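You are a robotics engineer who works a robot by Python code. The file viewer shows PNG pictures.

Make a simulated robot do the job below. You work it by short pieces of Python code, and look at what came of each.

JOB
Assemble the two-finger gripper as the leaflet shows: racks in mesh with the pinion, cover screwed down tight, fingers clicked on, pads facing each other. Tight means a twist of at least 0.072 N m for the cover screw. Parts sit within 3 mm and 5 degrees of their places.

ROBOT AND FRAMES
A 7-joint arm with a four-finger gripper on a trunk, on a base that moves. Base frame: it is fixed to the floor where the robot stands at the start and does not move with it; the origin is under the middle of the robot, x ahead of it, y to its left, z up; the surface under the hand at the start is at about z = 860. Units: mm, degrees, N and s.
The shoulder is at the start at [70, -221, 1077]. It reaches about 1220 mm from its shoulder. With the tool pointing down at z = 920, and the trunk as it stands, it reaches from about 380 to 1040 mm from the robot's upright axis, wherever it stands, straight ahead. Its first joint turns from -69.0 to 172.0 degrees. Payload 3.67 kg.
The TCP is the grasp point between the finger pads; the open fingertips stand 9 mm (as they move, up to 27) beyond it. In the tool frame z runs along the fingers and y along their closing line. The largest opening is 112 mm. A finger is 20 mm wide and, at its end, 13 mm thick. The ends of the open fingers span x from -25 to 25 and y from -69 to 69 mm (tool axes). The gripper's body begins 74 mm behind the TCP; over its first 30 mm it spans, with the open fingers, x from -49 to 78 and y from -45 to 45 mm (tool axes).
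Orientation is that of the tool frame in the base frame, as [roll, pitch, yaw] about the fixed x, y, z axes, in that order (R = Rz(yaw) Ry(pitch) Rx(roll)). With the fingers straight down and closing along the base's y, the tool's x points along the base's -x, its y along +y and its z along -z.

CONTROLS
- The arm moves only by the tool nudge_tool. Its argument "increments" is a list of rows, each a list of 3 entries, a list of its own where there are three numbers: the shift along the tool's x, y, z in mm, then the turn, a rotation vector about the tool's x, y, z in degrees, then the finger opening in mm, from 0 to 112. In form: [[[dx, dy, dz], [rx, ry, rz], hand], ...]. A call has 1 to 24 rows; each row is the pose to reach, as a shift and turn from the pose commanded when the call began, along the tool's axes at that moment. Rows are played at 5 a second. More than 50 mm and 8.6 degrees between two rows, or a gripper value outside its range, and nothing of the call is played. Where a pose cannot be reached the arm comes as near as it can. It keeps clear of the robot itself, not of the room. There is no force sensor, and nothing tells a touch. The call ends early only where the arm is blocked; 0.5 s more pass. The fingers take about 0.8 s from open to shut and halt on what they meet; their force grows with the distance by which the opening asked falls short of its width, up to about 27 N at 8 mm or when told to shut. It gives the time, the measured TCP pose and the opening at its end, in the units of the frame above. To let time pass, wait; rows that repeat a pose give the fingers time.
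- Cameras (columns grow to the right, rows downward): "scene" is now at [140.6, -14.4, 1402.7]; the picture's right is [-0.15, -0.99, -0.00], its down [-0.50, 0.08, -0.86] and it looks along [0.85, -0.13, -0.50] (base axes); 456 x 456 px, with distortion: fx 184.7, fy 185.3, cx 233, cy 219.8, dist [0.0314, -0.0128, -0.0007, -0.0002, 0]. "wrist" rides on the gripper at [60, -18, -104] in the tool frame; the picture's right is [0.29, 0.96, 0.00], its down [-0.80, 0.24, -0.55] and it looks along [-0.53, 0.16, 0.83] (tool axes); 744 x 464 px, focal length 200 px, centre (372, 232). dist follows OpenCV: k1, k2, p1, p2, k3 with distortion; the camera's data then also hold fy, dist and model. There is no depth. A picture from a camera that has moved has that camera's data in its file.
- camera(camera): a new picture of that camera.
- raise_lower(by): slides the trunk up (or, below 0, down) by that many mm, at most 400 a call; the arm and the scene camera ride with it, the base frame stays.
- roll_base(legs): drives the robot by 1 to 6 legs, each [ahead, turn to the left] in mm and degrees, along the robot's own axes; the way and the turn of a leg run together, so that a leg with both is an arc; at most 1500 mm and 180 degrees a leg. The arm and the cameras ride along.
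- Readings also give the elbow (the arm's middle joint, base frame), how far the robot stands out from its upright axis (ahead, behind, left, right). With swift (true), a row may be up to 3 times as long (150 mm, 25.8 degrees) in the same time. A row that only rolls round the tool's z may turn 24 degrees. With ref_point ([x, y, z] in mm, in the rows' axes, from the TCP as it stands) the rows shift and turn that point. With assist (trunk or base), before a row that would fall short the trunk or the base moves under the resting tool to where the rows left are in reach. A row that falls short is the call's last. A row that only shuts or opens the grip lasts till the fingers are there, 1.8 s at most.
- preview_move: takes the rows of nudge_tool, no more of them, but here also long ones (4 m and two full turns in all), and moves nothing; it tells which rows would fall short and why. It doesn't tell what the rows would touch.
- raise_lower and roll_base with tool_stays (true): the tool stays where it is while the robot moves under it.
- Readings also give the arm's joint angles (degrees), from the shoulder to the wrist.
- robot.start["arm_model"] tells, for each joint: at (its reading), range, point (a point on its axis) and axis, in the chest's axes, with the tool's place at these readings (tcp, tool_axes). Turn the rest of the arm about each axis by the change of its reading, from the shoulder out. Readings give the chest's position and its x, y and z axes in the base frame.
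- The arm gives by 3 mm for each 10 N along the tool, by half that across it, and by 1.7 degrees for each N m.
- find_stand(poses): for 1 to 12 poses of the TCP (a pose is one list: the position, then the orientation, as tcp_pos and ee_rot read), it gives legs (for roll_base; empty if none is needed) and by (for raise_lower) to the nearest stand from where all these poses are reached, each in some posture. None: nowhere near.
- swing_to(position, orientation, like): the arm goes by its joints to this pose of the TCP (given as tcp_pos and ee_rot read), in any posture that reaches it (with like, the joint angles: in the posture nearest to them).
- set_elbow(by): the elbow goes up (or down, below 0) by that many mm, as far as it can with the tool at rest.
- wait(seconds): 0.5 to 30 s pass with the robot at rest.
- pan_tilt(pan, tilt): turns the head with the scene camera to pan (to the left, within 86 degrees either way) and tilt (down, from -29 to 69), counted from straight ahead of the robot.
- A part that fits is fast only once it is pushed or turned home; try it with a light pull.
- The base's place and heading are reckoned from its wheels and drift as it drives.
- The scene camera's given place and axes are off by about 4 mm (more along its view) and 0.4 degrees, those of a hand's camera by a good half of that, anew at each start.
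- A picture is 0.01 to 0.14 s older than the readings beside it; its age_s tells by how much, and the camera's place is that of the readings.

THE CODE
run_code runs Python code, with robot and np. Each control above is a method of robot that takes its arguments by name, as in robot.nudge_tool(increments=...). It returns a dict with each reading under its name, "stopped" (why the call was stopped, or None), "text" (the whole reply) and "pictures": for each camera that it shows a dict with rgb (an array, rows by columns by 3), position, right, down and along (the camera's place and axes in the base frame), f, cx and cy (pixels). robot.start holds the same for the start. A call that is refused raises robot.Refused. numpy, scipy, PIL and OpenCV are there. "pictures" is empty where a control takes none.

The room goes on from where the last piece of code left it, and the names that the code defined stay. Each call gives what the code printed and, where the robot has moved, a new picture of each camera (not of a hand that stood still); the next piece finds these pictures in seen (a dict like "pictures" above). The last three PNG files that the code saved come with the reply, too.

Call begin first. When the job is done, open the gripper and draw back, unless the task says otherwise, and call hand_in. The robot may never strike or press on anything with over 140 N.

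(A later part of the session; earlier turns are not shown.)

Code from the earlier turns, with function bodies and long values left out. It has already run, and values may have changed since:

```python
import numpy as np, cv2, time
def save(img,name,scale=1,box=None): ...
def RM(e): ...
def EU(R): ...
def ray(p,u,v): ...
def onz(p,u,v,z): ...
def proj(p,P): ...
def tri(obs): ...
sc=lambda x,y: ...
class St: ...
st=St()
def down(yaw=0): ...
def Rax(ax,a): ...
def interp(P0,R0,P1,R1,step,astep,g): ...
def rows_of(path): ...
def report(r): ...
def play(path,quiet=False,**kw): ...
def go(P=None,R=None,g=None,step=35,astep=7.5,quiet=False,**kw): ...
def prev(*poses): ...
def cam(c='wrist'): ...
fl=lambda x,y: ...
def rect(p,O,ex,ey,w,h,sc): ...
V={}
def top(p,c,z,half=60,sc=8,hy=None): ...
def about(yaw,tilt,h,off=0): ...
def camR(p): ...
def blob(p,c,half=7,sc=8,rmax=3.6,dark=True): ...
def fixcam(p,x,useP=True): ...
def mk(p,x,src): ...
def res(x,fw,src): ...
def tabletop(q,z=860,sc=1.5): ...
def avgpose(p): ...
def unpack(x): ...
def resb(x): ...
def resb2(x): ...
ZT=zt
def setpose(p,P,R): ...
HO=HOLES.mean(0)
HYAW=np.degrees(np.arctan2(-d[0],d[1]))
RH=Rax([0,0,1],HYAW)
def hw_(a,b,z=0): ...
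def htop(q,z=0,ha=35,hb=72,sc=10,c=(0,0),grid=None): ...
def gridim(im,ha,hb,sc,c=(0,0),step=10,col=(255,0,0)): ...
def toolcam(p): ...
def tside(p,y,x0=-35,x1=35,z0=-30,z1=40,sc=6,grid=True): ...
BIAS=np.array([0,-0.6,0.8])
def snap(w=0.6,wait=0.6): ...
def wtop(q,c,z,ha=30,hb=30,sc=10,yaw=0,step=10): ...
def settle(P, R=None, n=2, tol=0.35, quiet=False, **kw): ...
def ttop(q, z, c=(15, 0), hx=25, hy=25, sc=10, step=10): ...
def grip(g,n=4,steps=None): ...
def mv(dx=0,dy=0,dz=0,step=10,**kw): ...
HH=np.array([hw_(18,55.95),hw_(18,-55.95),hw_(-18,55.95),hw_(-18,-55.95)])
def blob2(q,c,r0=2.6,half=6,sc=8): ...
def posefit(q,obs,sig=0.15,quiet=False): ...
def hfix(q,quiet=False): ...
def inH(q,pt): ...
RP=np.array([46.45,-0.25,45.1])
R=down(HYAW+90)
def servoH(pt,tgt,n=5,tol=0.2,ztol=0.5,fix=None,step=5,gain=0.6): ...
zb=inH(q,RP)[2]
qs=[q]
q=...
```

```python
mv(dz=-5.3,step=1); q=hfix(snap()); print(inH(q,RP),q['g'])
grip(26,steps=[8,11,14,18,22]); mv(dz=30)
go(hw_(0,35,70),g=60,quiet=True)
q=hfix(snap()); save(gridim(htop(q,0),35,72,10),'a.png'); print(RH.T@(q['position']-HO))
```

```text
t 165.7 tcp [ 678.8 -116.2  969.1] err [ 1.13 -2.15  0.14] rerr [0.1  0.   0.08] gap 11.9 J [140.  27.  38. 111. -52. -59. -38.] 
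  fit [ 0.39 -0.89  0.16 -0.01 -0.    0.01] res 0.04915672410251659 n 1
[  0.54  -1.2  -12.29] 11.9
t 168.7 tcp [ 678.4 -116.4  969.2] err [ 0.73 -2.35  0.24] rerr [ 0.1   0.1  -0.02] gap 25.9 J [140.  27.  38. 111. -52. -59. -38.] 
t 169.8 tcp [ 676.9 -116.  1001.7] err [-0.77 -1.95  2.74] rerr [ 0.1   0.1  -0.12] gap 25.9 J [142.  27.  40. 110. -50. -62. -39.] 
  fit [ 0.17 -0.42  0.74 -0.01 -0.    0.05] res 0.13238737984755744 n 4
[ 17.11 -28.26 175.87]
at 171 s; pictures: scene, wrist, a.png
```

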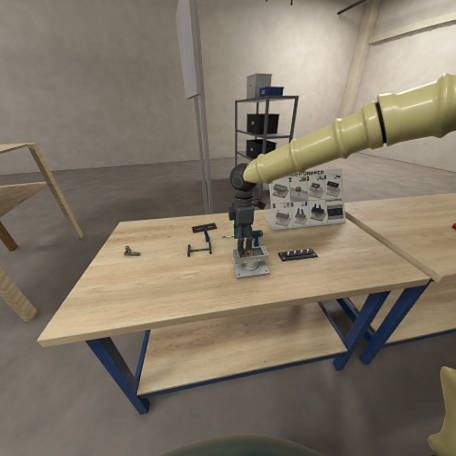

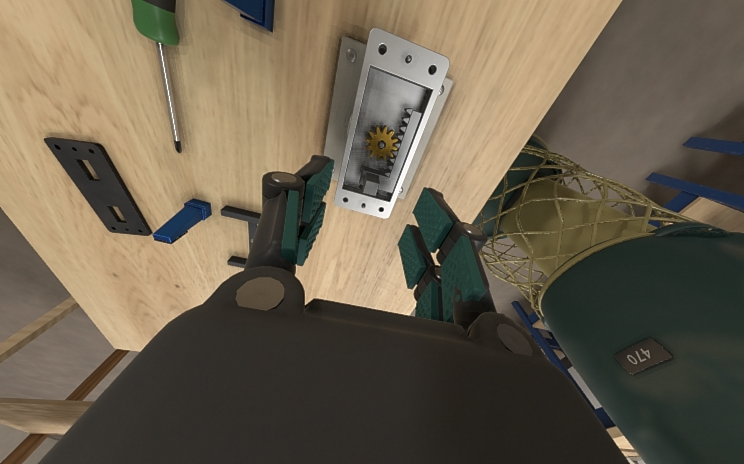

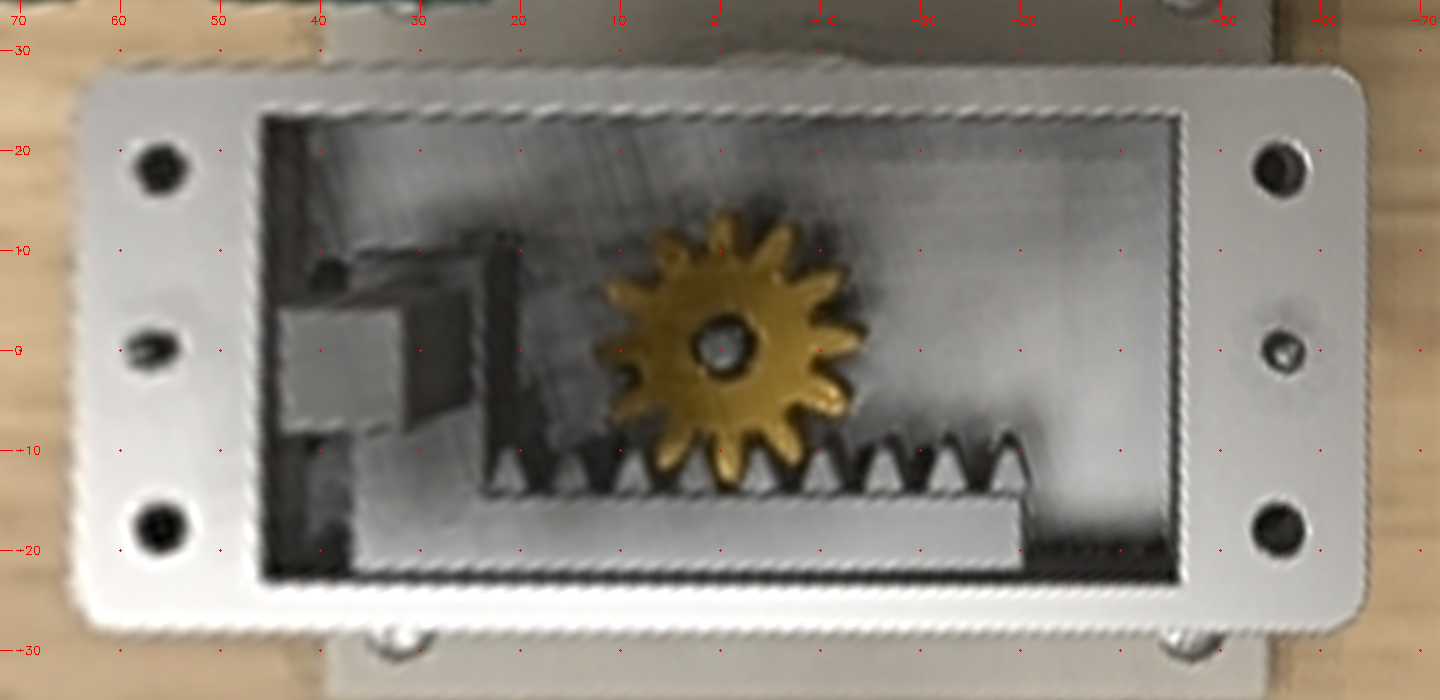

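```python
pL=V['rackL']; uv=proj(pL,[870.4,365,865])[0]; POST=onz(pL,*uv,ZT+32); print(POST)
R=down(76)
go(hw_(0,35,100),g=34,quiet=True); go([780,200,1040],R,quiet=True); go(POST-R@[15,0,100],quiet=True)
go(POST-R@[15,0,45]-BIAS,R,step=20); q=snap()
zz=q['TP'][2]-POST[2]; print(q['TP'],zz)
save(np.hstack([ttop(q,zz,c=(40,5),hx=50,hy=30,sc=10,step=5),ttop(q,zz+20,c=(40,5),hx=50,hy=30,sc=10,step=5)]),'a.png')
```

```text
[858.36 354.43 892.37]
t 178.2 tcp [859.  361.2 939.4] err [-2.99 -8.39  2.83] rerr [ 0.   0.  -0.1] gap 34.5 J [ 97. -22.  87.  30. -82. -93. -24.] 
[860.32 364.12 938.39] 46.01861532583473
at 179 s; pictures: scene, wrist, a.png
```

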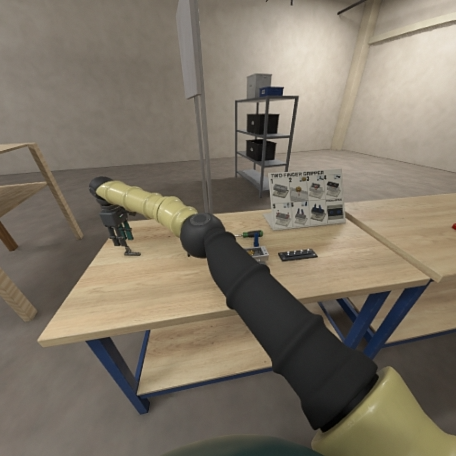

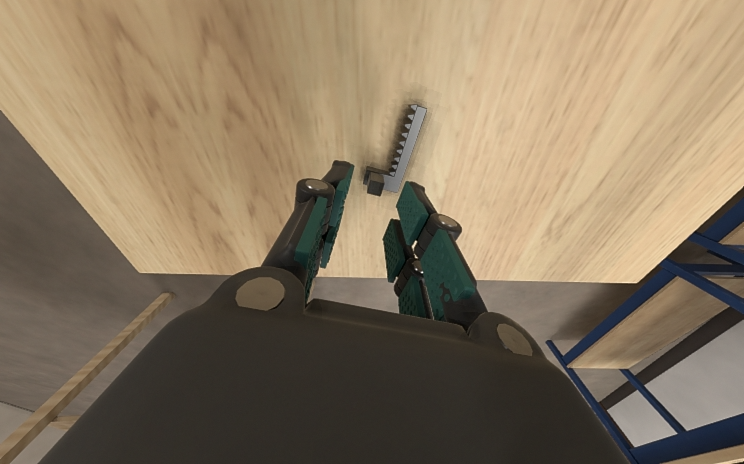

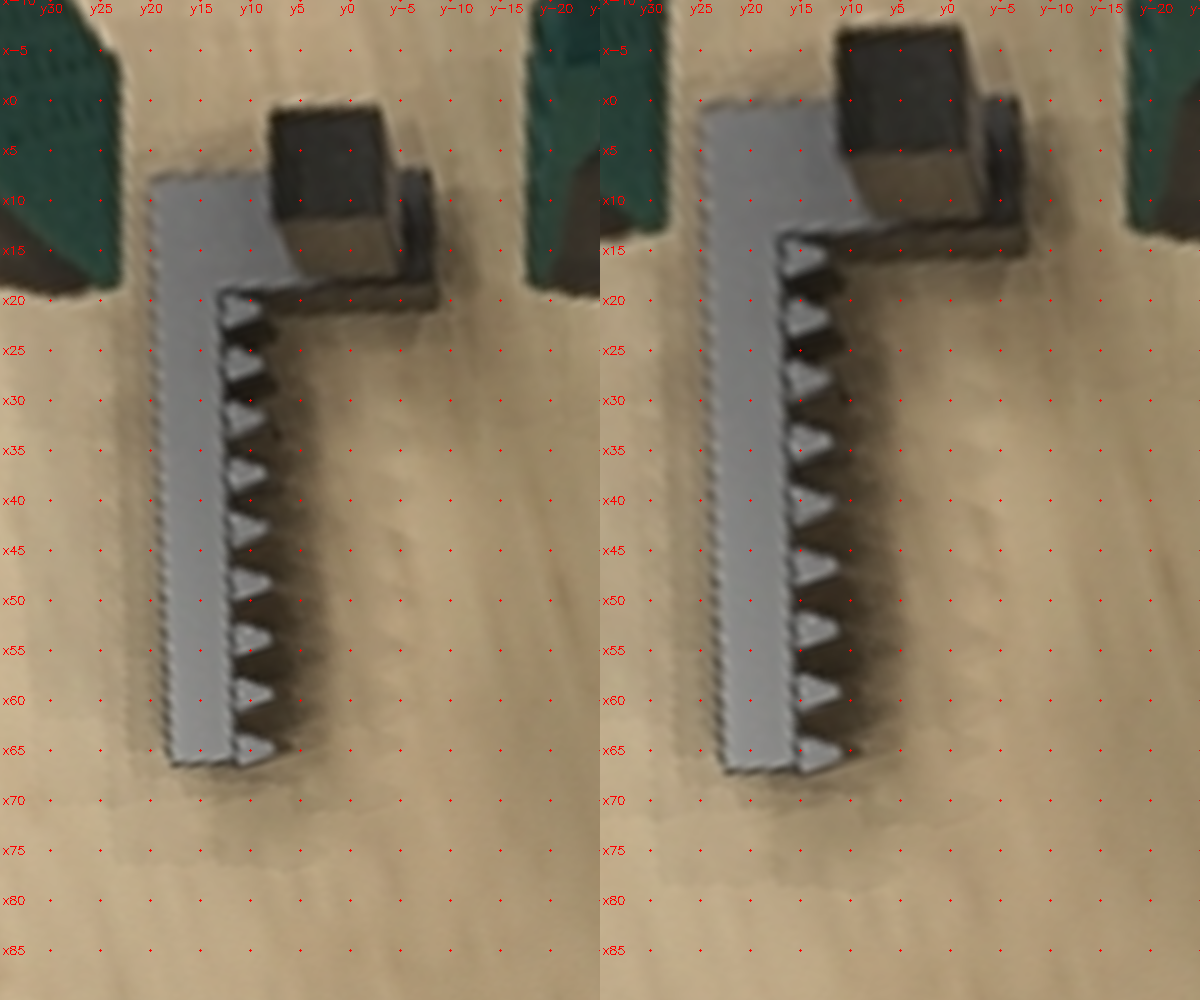

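```python
print(st.last['text'])
POST=q['Pa']+q['TR']@np.array([6.2,2.3,zz]); POST[2]=ZT+32; print(POST)
R=down(77.8)
go(POST-R@[-15,0,45]-BIAS,R,step=10); q=snap()
zz=q['Pa'][2]-POST[2]; print(q['TP'],q['Pa'],zz)
save(np.hstack([ttop(q,zz,c=(10,5),hx=50,hy=30,sc=10,step=5),ttop(q,zz+20,c=(10,5),hx=50,hy=30,sc=10,step=5)]),'a.png')
prev((POST-R@[-15,0,12],R))
```

```text
t: 178.8
tcp_pos: [858.9, 361.4, 939.8]
ee_rot: [180.0, 0.1, -104.1]
finger_gap: 34.5
joint angles: [97.0, -21.7, 86.8, 30.4, -81.6, -92.7, -23.8]
elbow: [535.1, 5.6, 1132.1]
trunk travel left (down, up): [-525.0, 315.0]
robot x, y, heading: [1.7, -6.2, 0.4]
stands out: [916.0, 280.0, 416.0, 308.0]
chest position: [1.2, -0.2, 1077.4]
chest axes: [[1.0, 0.0, -0.0003], [0.0, 1.0, 0.0], [0.0003, 0.0, 1.0]]
head pan, tilt: [-8.8, 30.1]
[855.43 355.52 892.37]
t 179.8 tcp [848.2 333.7 938.5] err [-4.06 -7.76  1.93] rerr [-0.16 -0.27 -0.1 ] gap 34.5 J [ 97. -15.  88.  43. -83. -92. -20.] 
[849.74 335.66 938.83] [848.07 332.19 939.8 ] 47.43295665913092
every row is in reach
at 180 s; pictures: scene, wrist, a.png
```

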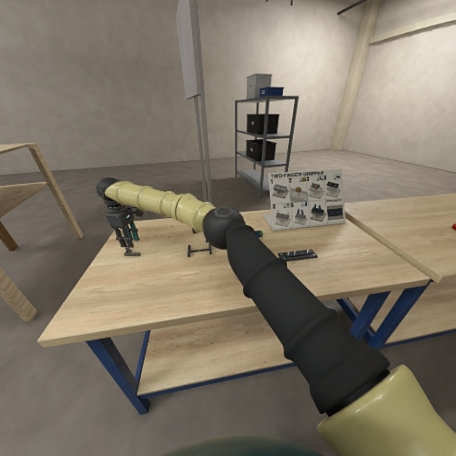

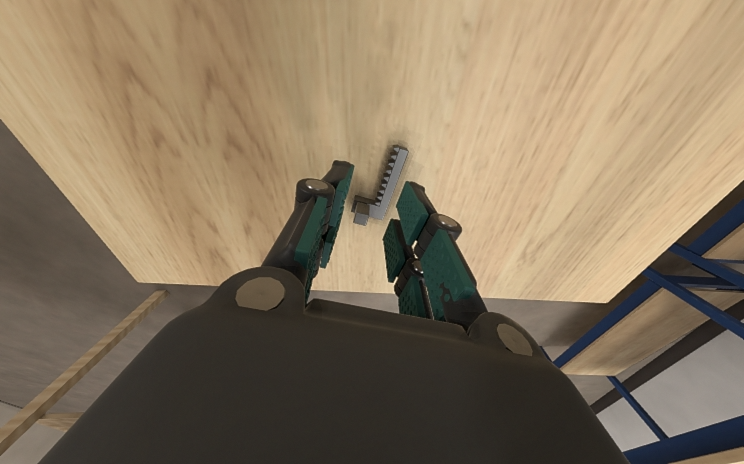

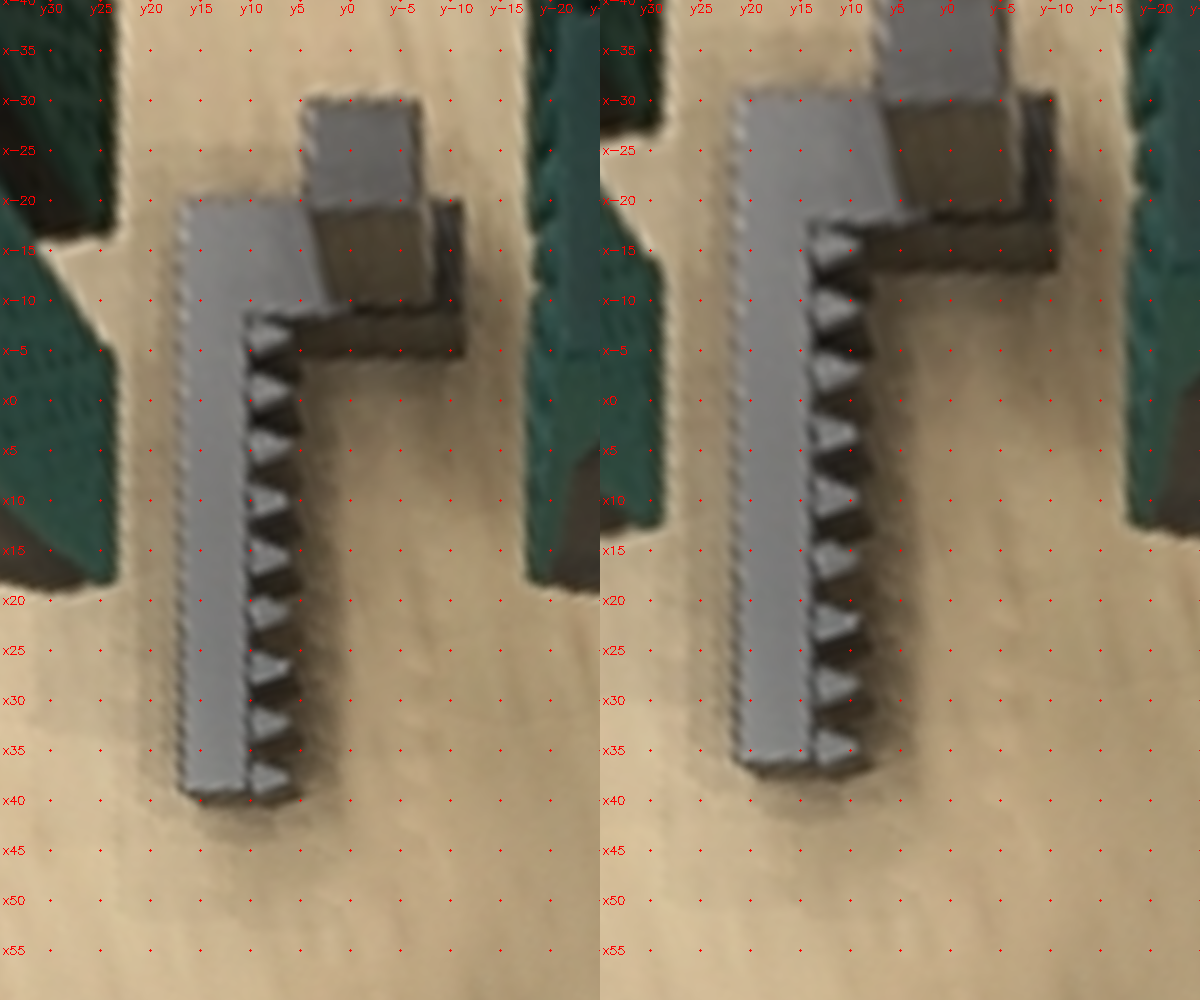

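```python
st.P=st.P+np.array([-3.7,-7.6,1.4])
go(st.P+st.R@[-9.7,-1.3,0],step=8); q=snap(); zz=q['TP'][2]-POST[2]
a=ttop(q,zz,c=(0,5),hx=35,hy=25,sc=10,step=5)
go(st.P+st.R@[0,0,zz-12.5],step=8,g=28); q0=snap(); z1=q0['TP'][2]-POST[2]; print(zz,z1)
save(np.hstack([a,ttop(q0,z1,c=(0,5),hx=35,hy=25,sc=10,step=5)]),'a.png')
```

```text
t 181.3 tcp [852.4 342.1 938.8] err [ 0.52 -0.97  0.83] rerr [-0.14 -0.17 -0.1 ] gap 34.5 J [ 97. -17.  88.  39. -83. -92. -22.] 
t 183.4 tcp [853.2 342.1 906.1] err [ 1.32 -0.97  2.02] rerr [-0.14 -0.17 -0.1 ] gap 27.7 J [ 95. -17.  87.  40. -84. -91. -21.] 
46.38706234145275 13.18073232150141
at 184 s; pictures: scene, wrist, a.png
```

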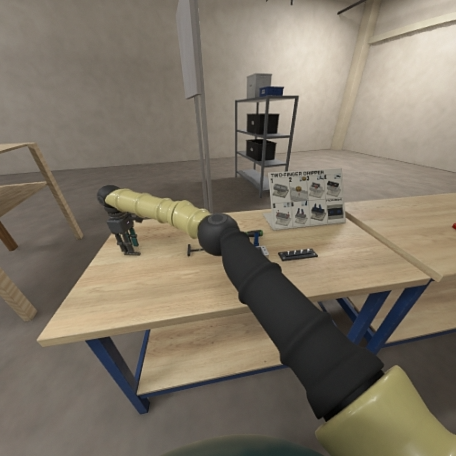

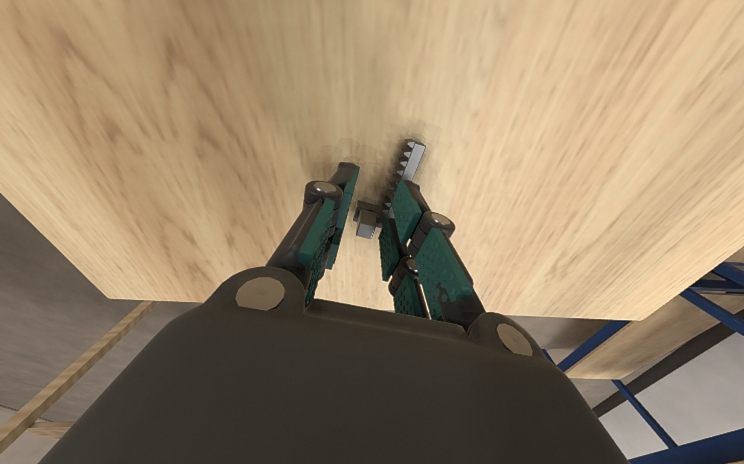

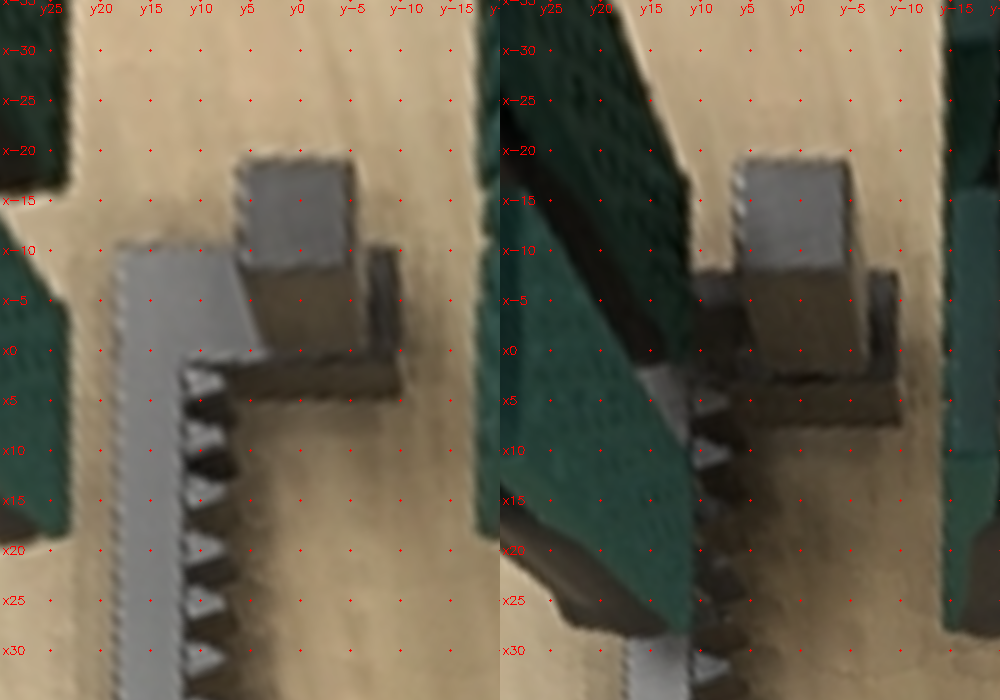

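```python
go(st.P+st.R@[1,0.6,0],quiet=True)
grip(3,steps=[24,20,16,13,10,7]); q1=snap(); z1=q1['TP'][2]-POST[2]
mv(dz=60); R=down(0)
go([760,200,990],down(50),step=25,quiet=True)
POST=np.array([680,40,ZT+32]); go(POST-R@[-15,0,60],R,step=25)
q=settle(POST-R@[-15,0,z1+3],step=10,n=1)
go(st.P+[0,0,-3.0],step=1); q=snap(); print(q['TP'][2]-POST[2],z1)
grip(28,steps=[8,11,14,18,22]); mv(dz=30)
go(POST-R@[15,0,43]-BIAS,R,step=10); q=snap()
zz=q['TP'][2]-POST[2]; print(q['TP'],zz)
save(np.hstack([ttop(q,zz,c=(40,5),hx=50,hy=30,sc=10,step=5),ttop(q,zz+20,c=(40,5),hx=50,hy=30,sc=10,step=5)]),'a.png')
```

```text
t 186.8 tcp [852.  342.  905.8] err [ 0.91 -0.22  1.72] rerr [-0.02 -0.1  -0.1 ] gap 11.8 J [ 95. -16.  87.  40. -84. -91. -21.] 
t 189.0 tcp [852.5 342.3 966.4] err [1.41 0.08 2.32] rerr [-0.02 -0.1  -0.1 ] gap 11.8 J [ 98. -17.  89.  38. -82. -94. -22.] 
t 193.1 tcp [663.7  40.3 952.2] err [-1.3   0.3  -0.17] rerr [ 0.1 -0.3 -0.1] gap 11.8 J [102.  27.  86. 107. -79. -89.  80.] 
at [664.83  40.75 908.26] err [-0.17  0.75 -0.07] cmd [664.6   41.48 907.83] g 11.8
t 197.3 tcp [664.8  39.4 906.8] err [ 0.2  -2.08  1.97] rerr [ 0.  -0.3 -0. ] gap 11.8 J [100.  27.  84. 107. -82. -86.  80.] 
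13.476459910175208 12.958800838250909
t 200.3 tcp [665.3  39.6 906.4] err [ 0.7  -1.88  1.57] rerr [ 0.1 -0.2  0. ] gap 28.4 J [100.  27.  84. 107. -82. -86.  80.] 
t 201.4 tcp [662.6  40.3 936.6] err [-2.   -1.18  1.77] rerr [ 0.1 -0.2  0. ] gap 28.4 J [101.  27.  86. 107. -80. -88.  80.] 
t 202.6 tcp [694.6  39.3 935.1] err [-0.4  -1.3   0.53] rerr [ 0.1 -0.  -0. ] gap 28.4 J [101.  26.  86. 103. -80. -88.  76.] 
[695.01  39.49 935.43] 43.06204303183688
at 203 s; pictures: scene, wrist, a.png
```

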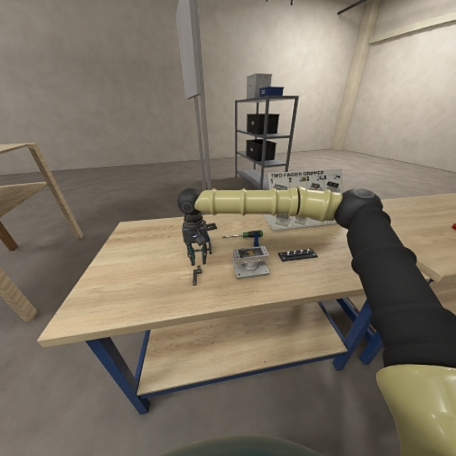

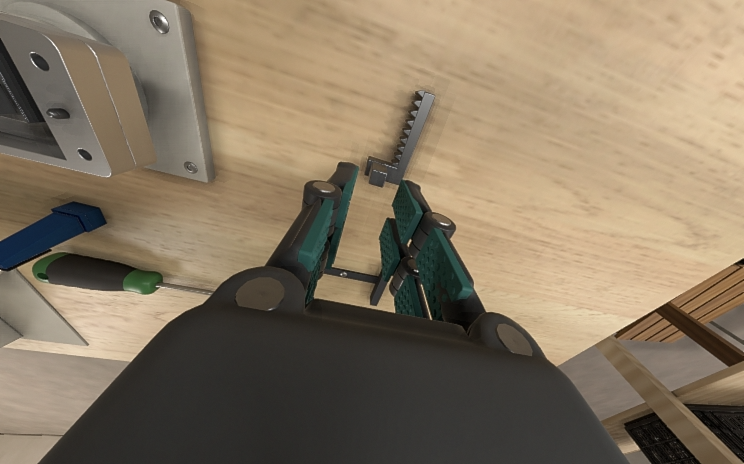

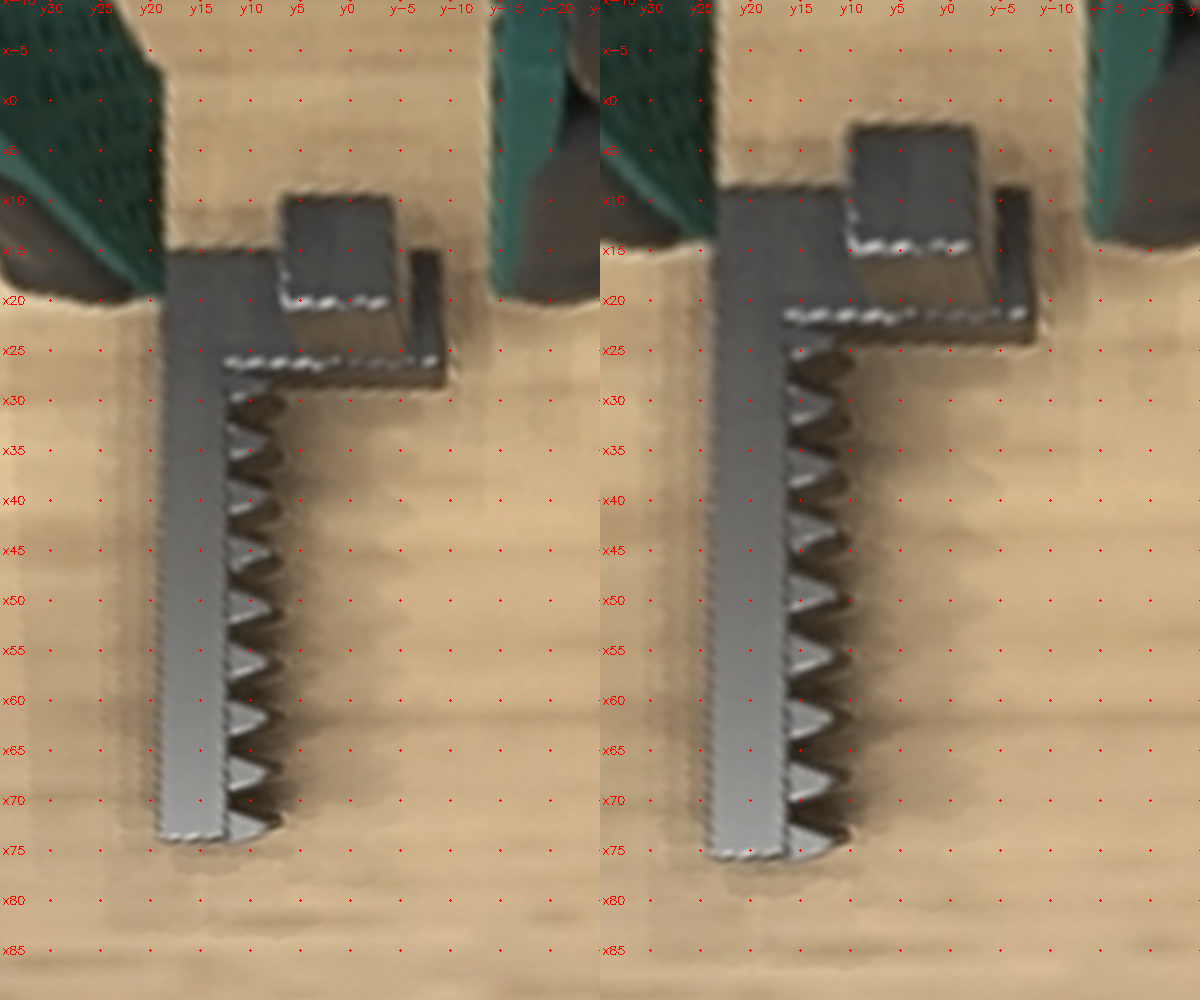

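```python
go(st.P+st.R@[0,1.2,zz-12.5],step=8,g=28); q0=snap()
grip(3,steps=[24,20,16,13,10,7]); q1=snap()
mv(dz=30); q=snap(); print(q0['TP'][2]-POST[2],q1['TP'][2]-POST[2],q['g'])
z1=q1['TP'][2]-POST[2]
save(np.hstack([ttop(x,z1+20,c=(40,5),hx=45,hy=25,sc=10,step=5) for x in (q0,q1,q)]),'a.png'); print(st.last['elbow'])
```

```text
t 204.4 tcp [695.  40. 904.] err [ 0.   -1.8  -0.01] rerr [ 0.1 -0.1  0. ] gap 28.4 J [100.  26.  84. 103. -82. -86.  76.] 
t 207.5 tcp [695.2  39.8 904.1] err [ 0.2  -2.    0.09] rerr [ 0.2 -0.  -0. ] gap 12.3 J [100.  26.  84. 103. -82. -86.  76.] 
t 209.2 tcp [696.7  41.7 935.4] err [ 1.7  -0.1   1.39] rerr [ 0.2 -0.  -0. ] gap 12.3 J [101.  26.  86. 103. -80. -88.  76.] 
12.053606249842915 12.149796517782988 12.3
[549.5, -415.9, 1164.6]
at 210 s; pictures: scene, wrist, a.png
```

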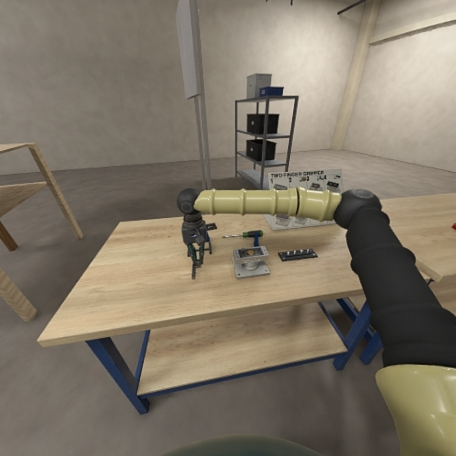

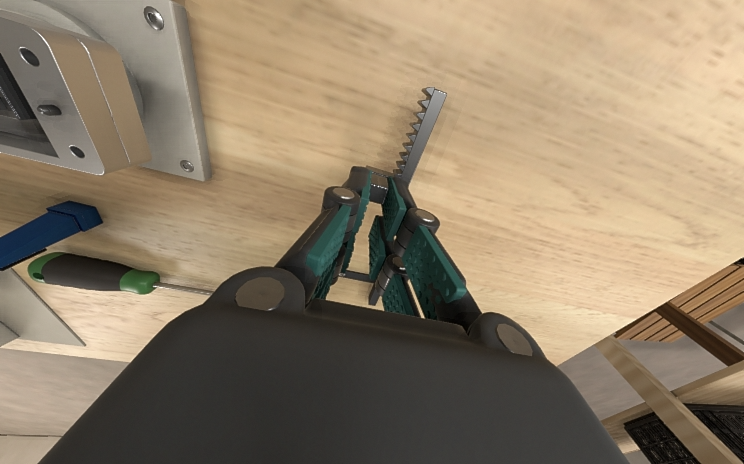

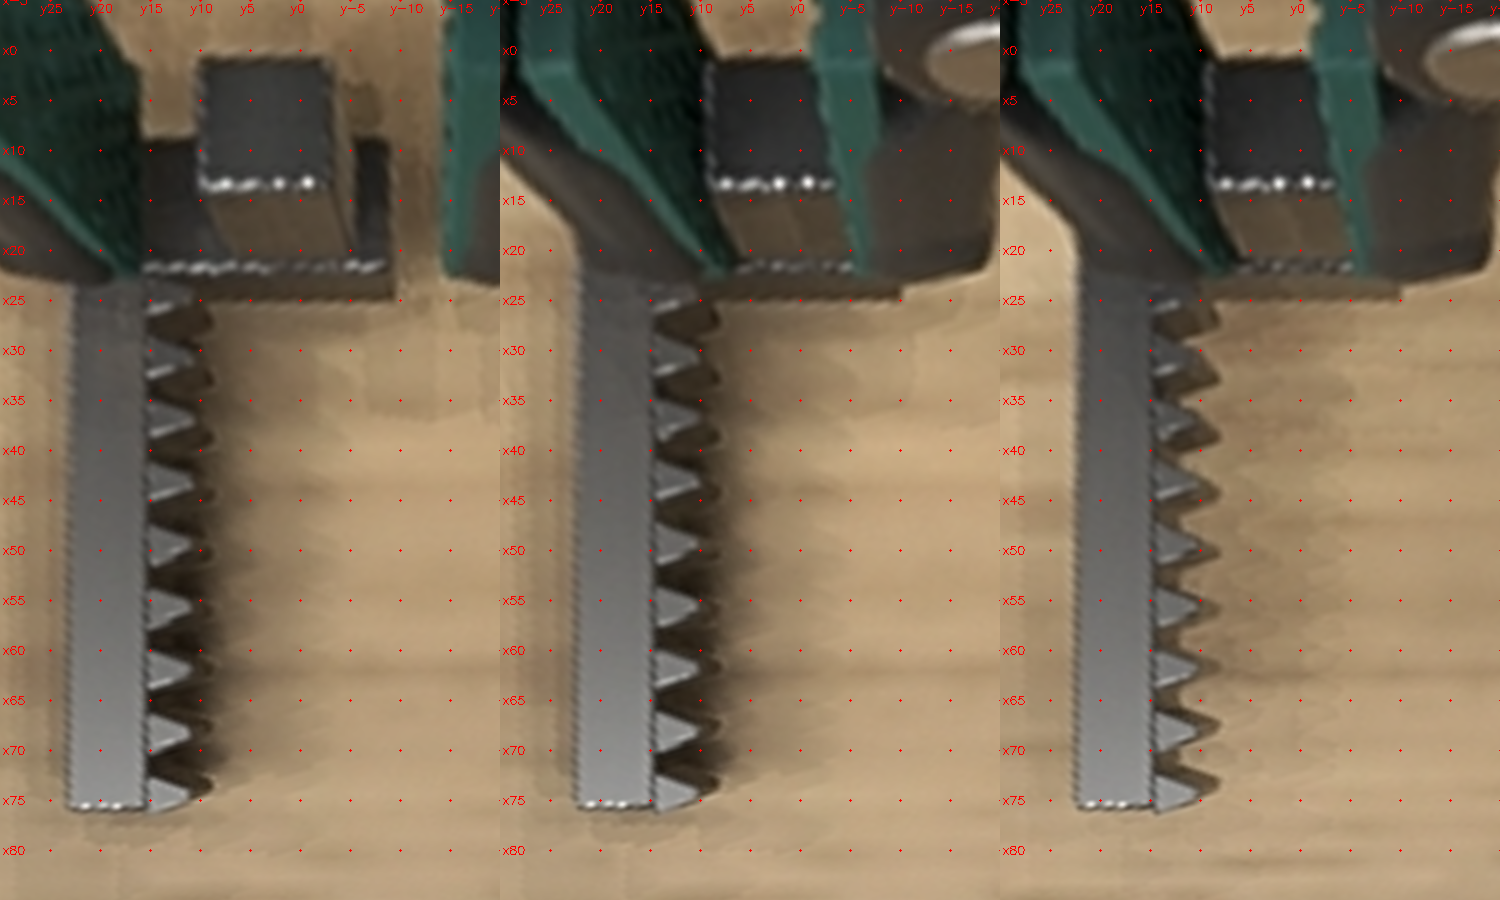

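```python
RP=np.array([46.4,-0.5,44.15]); R=down(HYAW-90)
go([680,20,1040],step=25,quiet=True)
r=robot.set_elbow(by=300); print(r['elbow'],r['joint angles'],r['tcp_pos'],r['stopped'])
go([680,-60,1040],down(-60),step=25,quiet=True)
go(hw_(0,0,55)-R@RP,R,step=25)
go(hw_(0,0,10)-R@RP-BIAS,R,step=8)
q=hfix(snap()); print(inH(q,RP))
save(gridim(htop(q,0,40,72),40,72,10),'a.png')
```

```text
[360.4, -243.2, 1505.9] [149.7, 4.4, 32.4, 102.8, -23.3, -55.0, 40.9] [681.4, 18.3, 1040.8] None
t 217.8 tcp [ 677.5 -210.2 1037.4] err [-2.53 -2.47  1.58] rerr [-0.1  -0.   -0.32] gap 12.3 J [158.   0.   1. 110.  -1. -49.  91.] 
t 219.4 tcp [ 679.6 -209.2  990.9] err [-0.43 -2.07  0.88] rerr [-0.1  -0.   -0.02] gap 12.3 J [155.   0.   2. 112.  -1. -44.  92.] 
  fit [ 0.02  0.1   0.03  0.   -0.   -0.  ] res 0.004795837850423369 n 1
[ 0.07 -0.63 10.27]
at 220 s; pictures: scene, wrist, a.png
```

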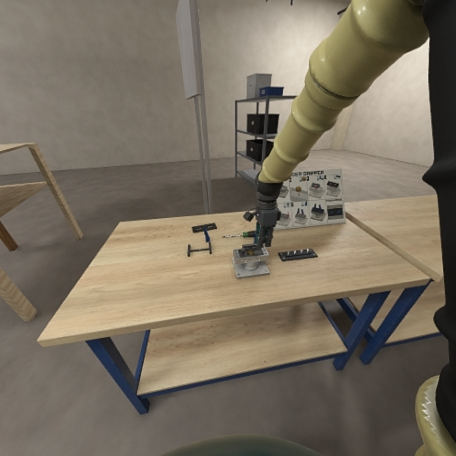

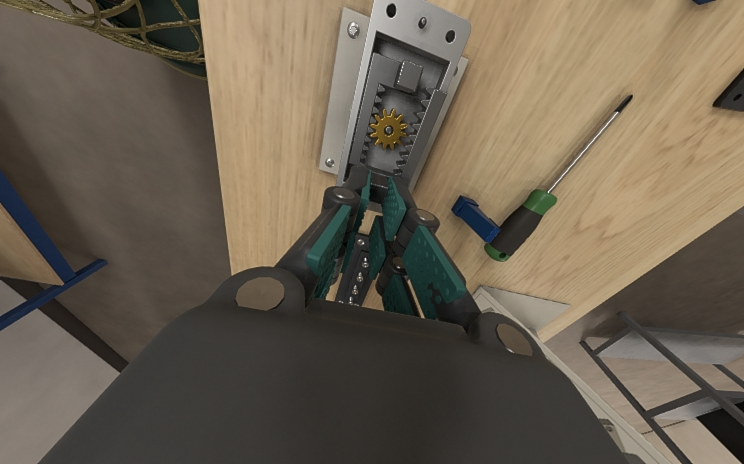

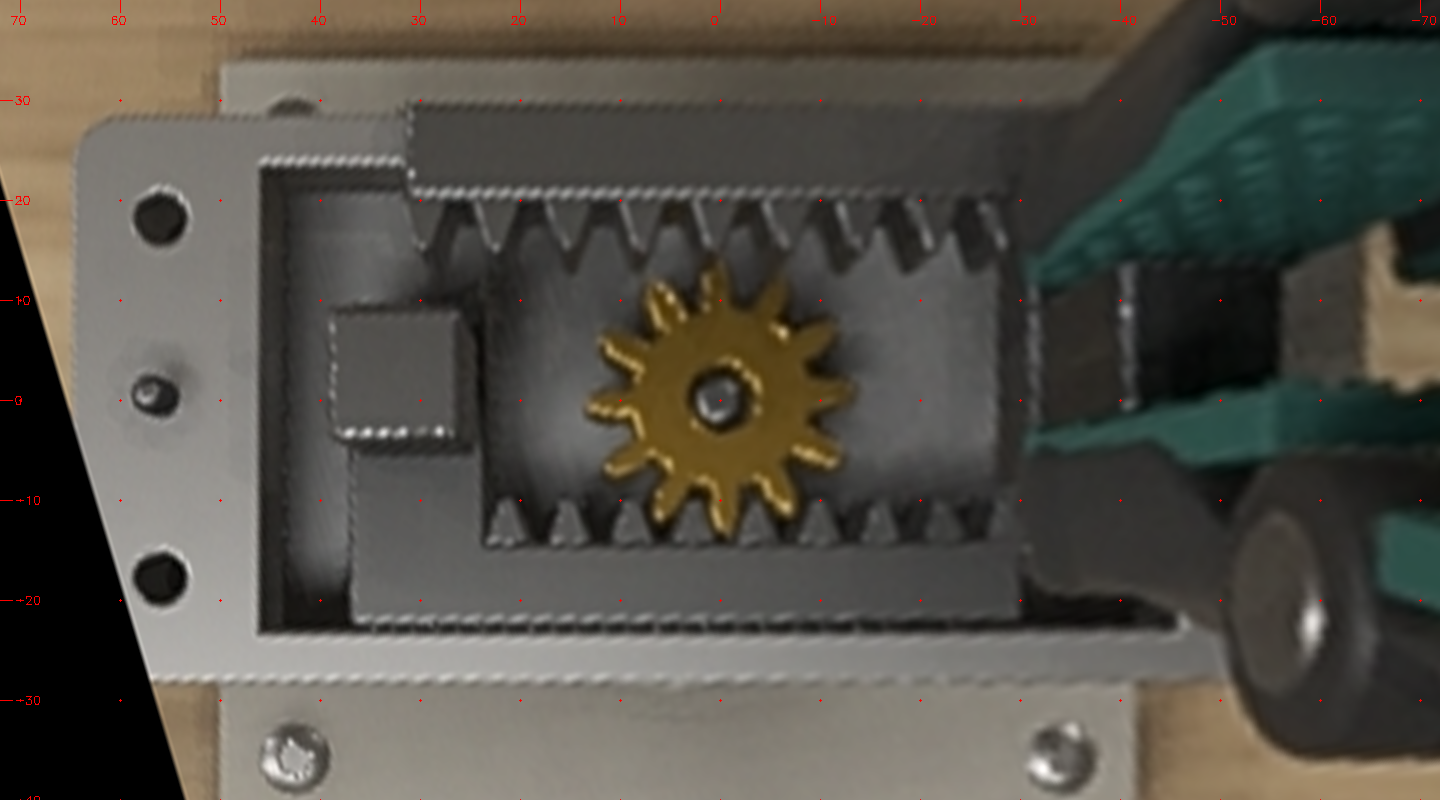

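```python
def hfix(q,quiet=False):
    obs=[]
    for j in range(4):
        uv=proj(q,HH[j])[0]
        if not(5<uv[1]<459 and 5<uv[0]<739): continue
        X,d,con,sd=blob2(q,HH[j])
        ok=4.5<d<5.7 and con>25 and sd<0.4 and np.linalg.norm(X-HH[j])<2
        if ok: obs.append((HH[j],proj(q,X)[0]))
    if not obs: print('no holes'); return q
    return posefit(q,obs,quiet=quiet)
q=servoH(RP,[-0.15,0.6,1.5])
zb=inH(q,RP)[2]
save(np.vstack([gridim(htop(q,z,22,42,15,c=(5,0)),22,42,15,c=(5,0),step=5) for z in (0,zb+12)]),'a.png')
```

```text
-> [0.62 0.65 1.15]
  -> [0.04 0.57 1.18]
at 223 s; pictures: scene, wrist, a.png
```

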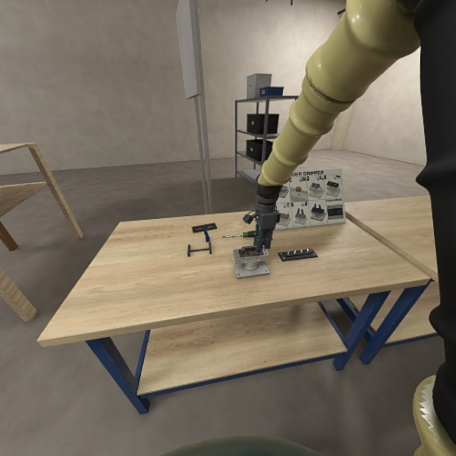

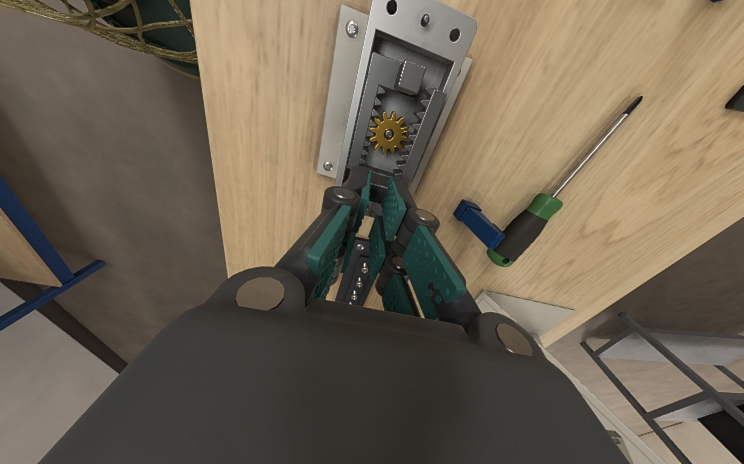

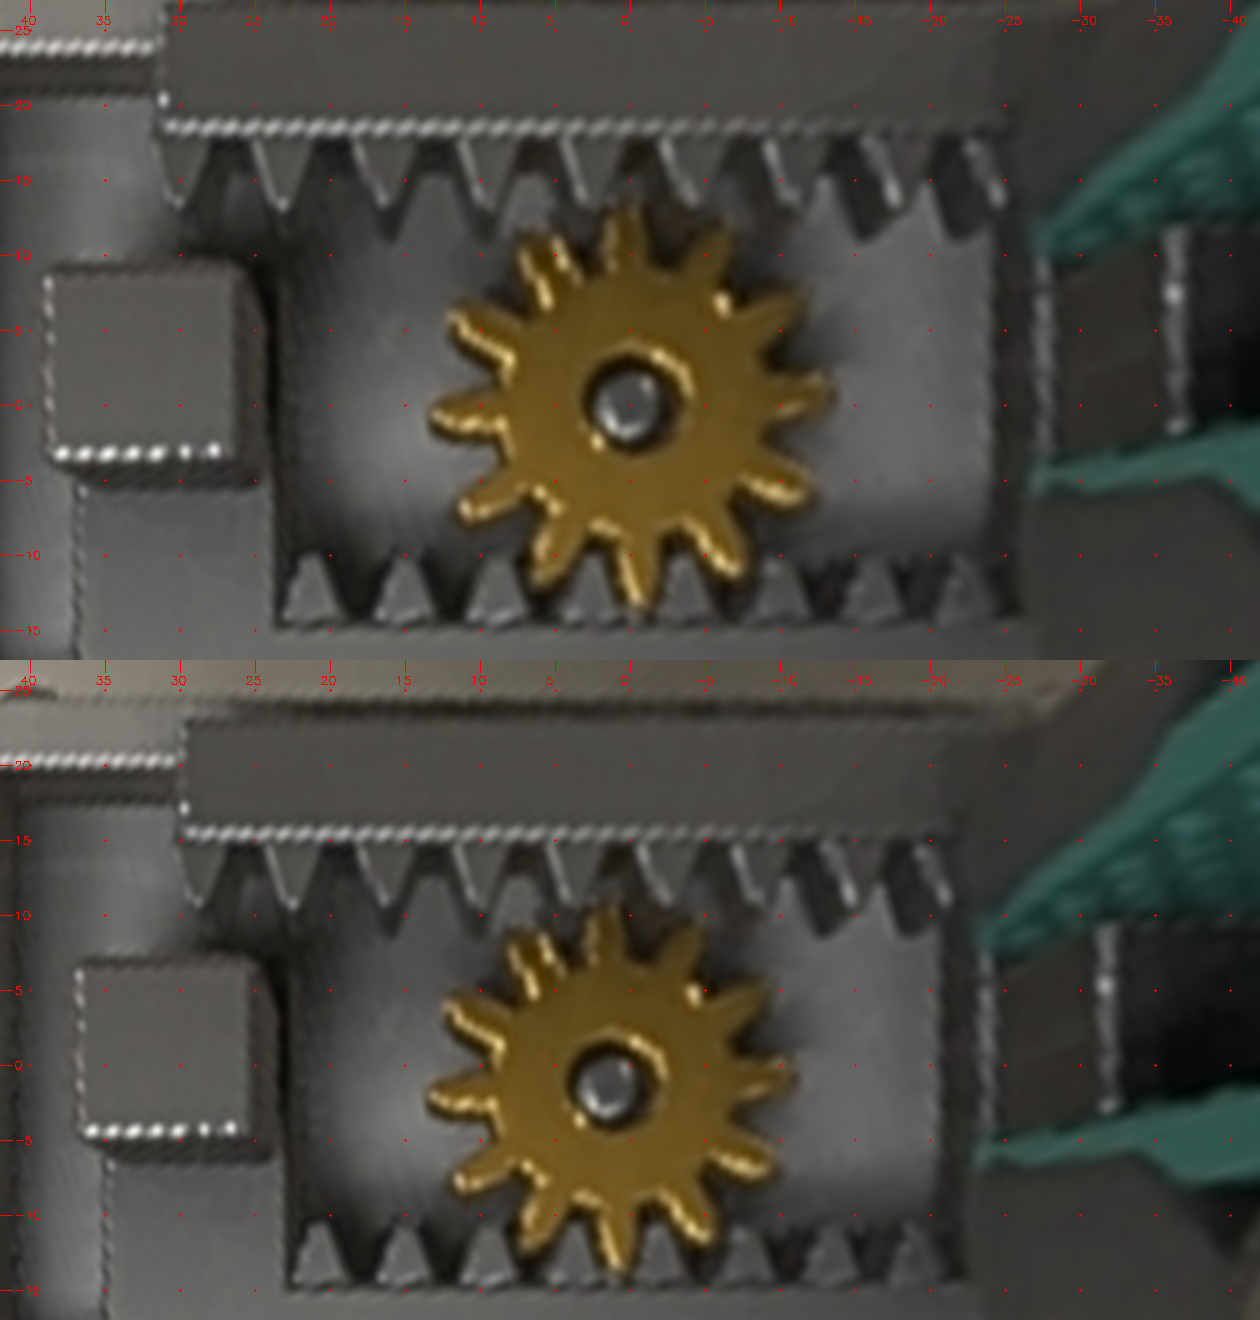

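```python
qs=[q]
for dx,dz in ((-0.25,-3),(0,-4)):
    mv(dx=dx,dz=dz,step=1); q=hfix(snap()); print(inH(q,RP),q['g']); qs.append(q)
save(np.hstack([ttop(x,32.15,c=(45,5),hx=38,hy=22,sc=11,step=5) for x in qs]),'a.png')
```

```text
t 224.2 tcp [ 679.3 -207.9  978.5] err [ 0.12 -1.51  0.15] rerr [-0.1  -0.   -0.02] gap 12.3 J [154.   0.   2. 112.  -1. -42.  92.] 
  fit [ 0.3   0.31  0.16  0.01 -0.   -0.01] res 0.028534197478052192 n 1
[-0.28  0.84 -1.94] 12.3
t 226.0 tcp [ 680.5 -208.3  975.3] err [ 1.32 -1.91  0.95] rerr [-0.    0.    0.08] gap 12.3 J [154.   0.   2. 112.  -1. -42.  91.] 
  fit [ 0.03 -0.43 -0.12 -0.01  0.   -0.  ] res 0.020343435239652763 n 1
[ 0.19 -0.32 -6.08] 12.3
at 227 s; pictures: scene, wrist, a.png
```

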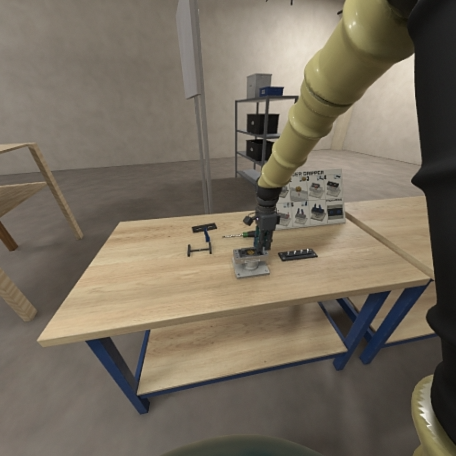

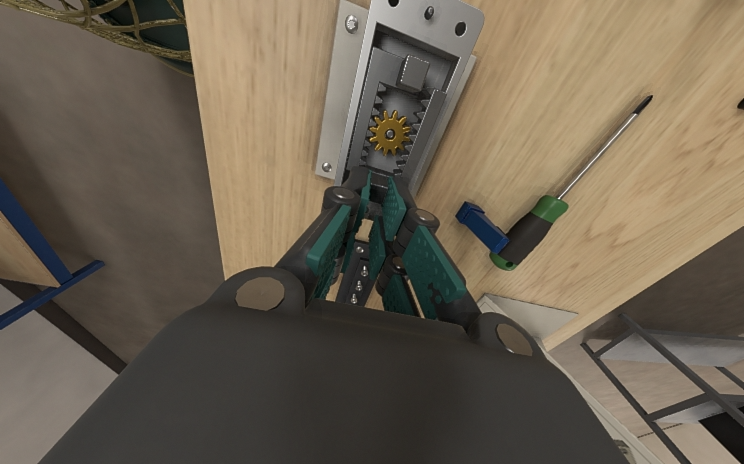

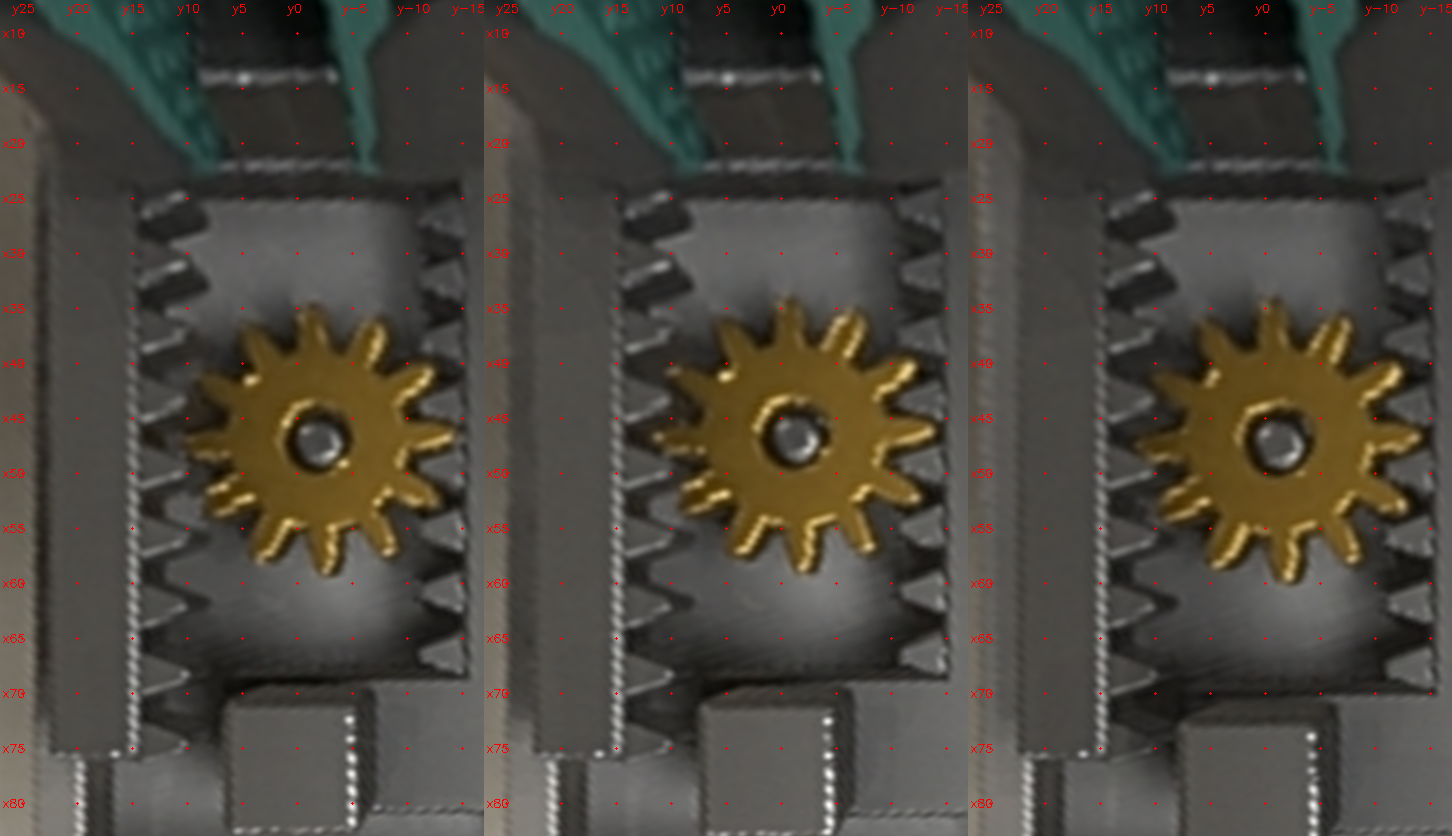

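```python
mv(dy=0.3,dz=-5.9,step=1); q=hfix(snap()); print(inH(q,RP),q['g'])
grip(26,steps=[8,11,14,18,22]); mv(dz=30)
go(hw_(0,-35,70),g=100,quiet=True)
q1=hfix(snap())
R=down(HYAW)@Rax([0,1,0],-20); go(HO-R@[15,0,70],R,g=112,quiet=True); q2=hfix(snap())
save(np.vstack([gridim(htop(q,0),35,72,10) for q in (q1,q2)]),'a.png'); print([RH.T@(q['position']-HO) for q in (q1,q2)])
```

```text
t 227.8 tcp [ 680.2 -206.9  968.4] err [ 1.02 -0.81 -0.05] rerr [ 0.1   0.   -0.22] gap 12.3 J [154.   0.   2. 112.  -1. -41.  92.] 
  fit [ 0.28 -0.14  0.03 -0.   -0.   -0.01] res 0.015350223238044691 n 1
[ -0.46   0.71 -11.87] 12.3
t 230.8 tcp [ 679.9 -206.9  968.3] err [ 0.72 -0.81 -0.15] rerr [ 0.1   0.   -0.22] gap 25.6 J [154.   0.   2. 112.  -1. -42.  91.] 
t 231.8 tcp [ 677.9 -207.5  999.7] err [-1.28 -1.41  1.25] rerr [ 0.1   0.   -0.22] gap 25.6 J [156.  -0.   2. 111.  -1. -45.  91.] 
  fit [ 0.21 -0.15 -0.05 -0.   -0.01  0.03] res 0.12656067269870164 n 4
  fit [-0.33  0.23  0.28  0.02  0.   -0.02] res 0.11103077503358351 n 4
[array([-16.43,  25.49, 174.25]), array([-102.34,  -17.01,  148.36])]
at 237 s; pictures: scene, wrist, a.png
```

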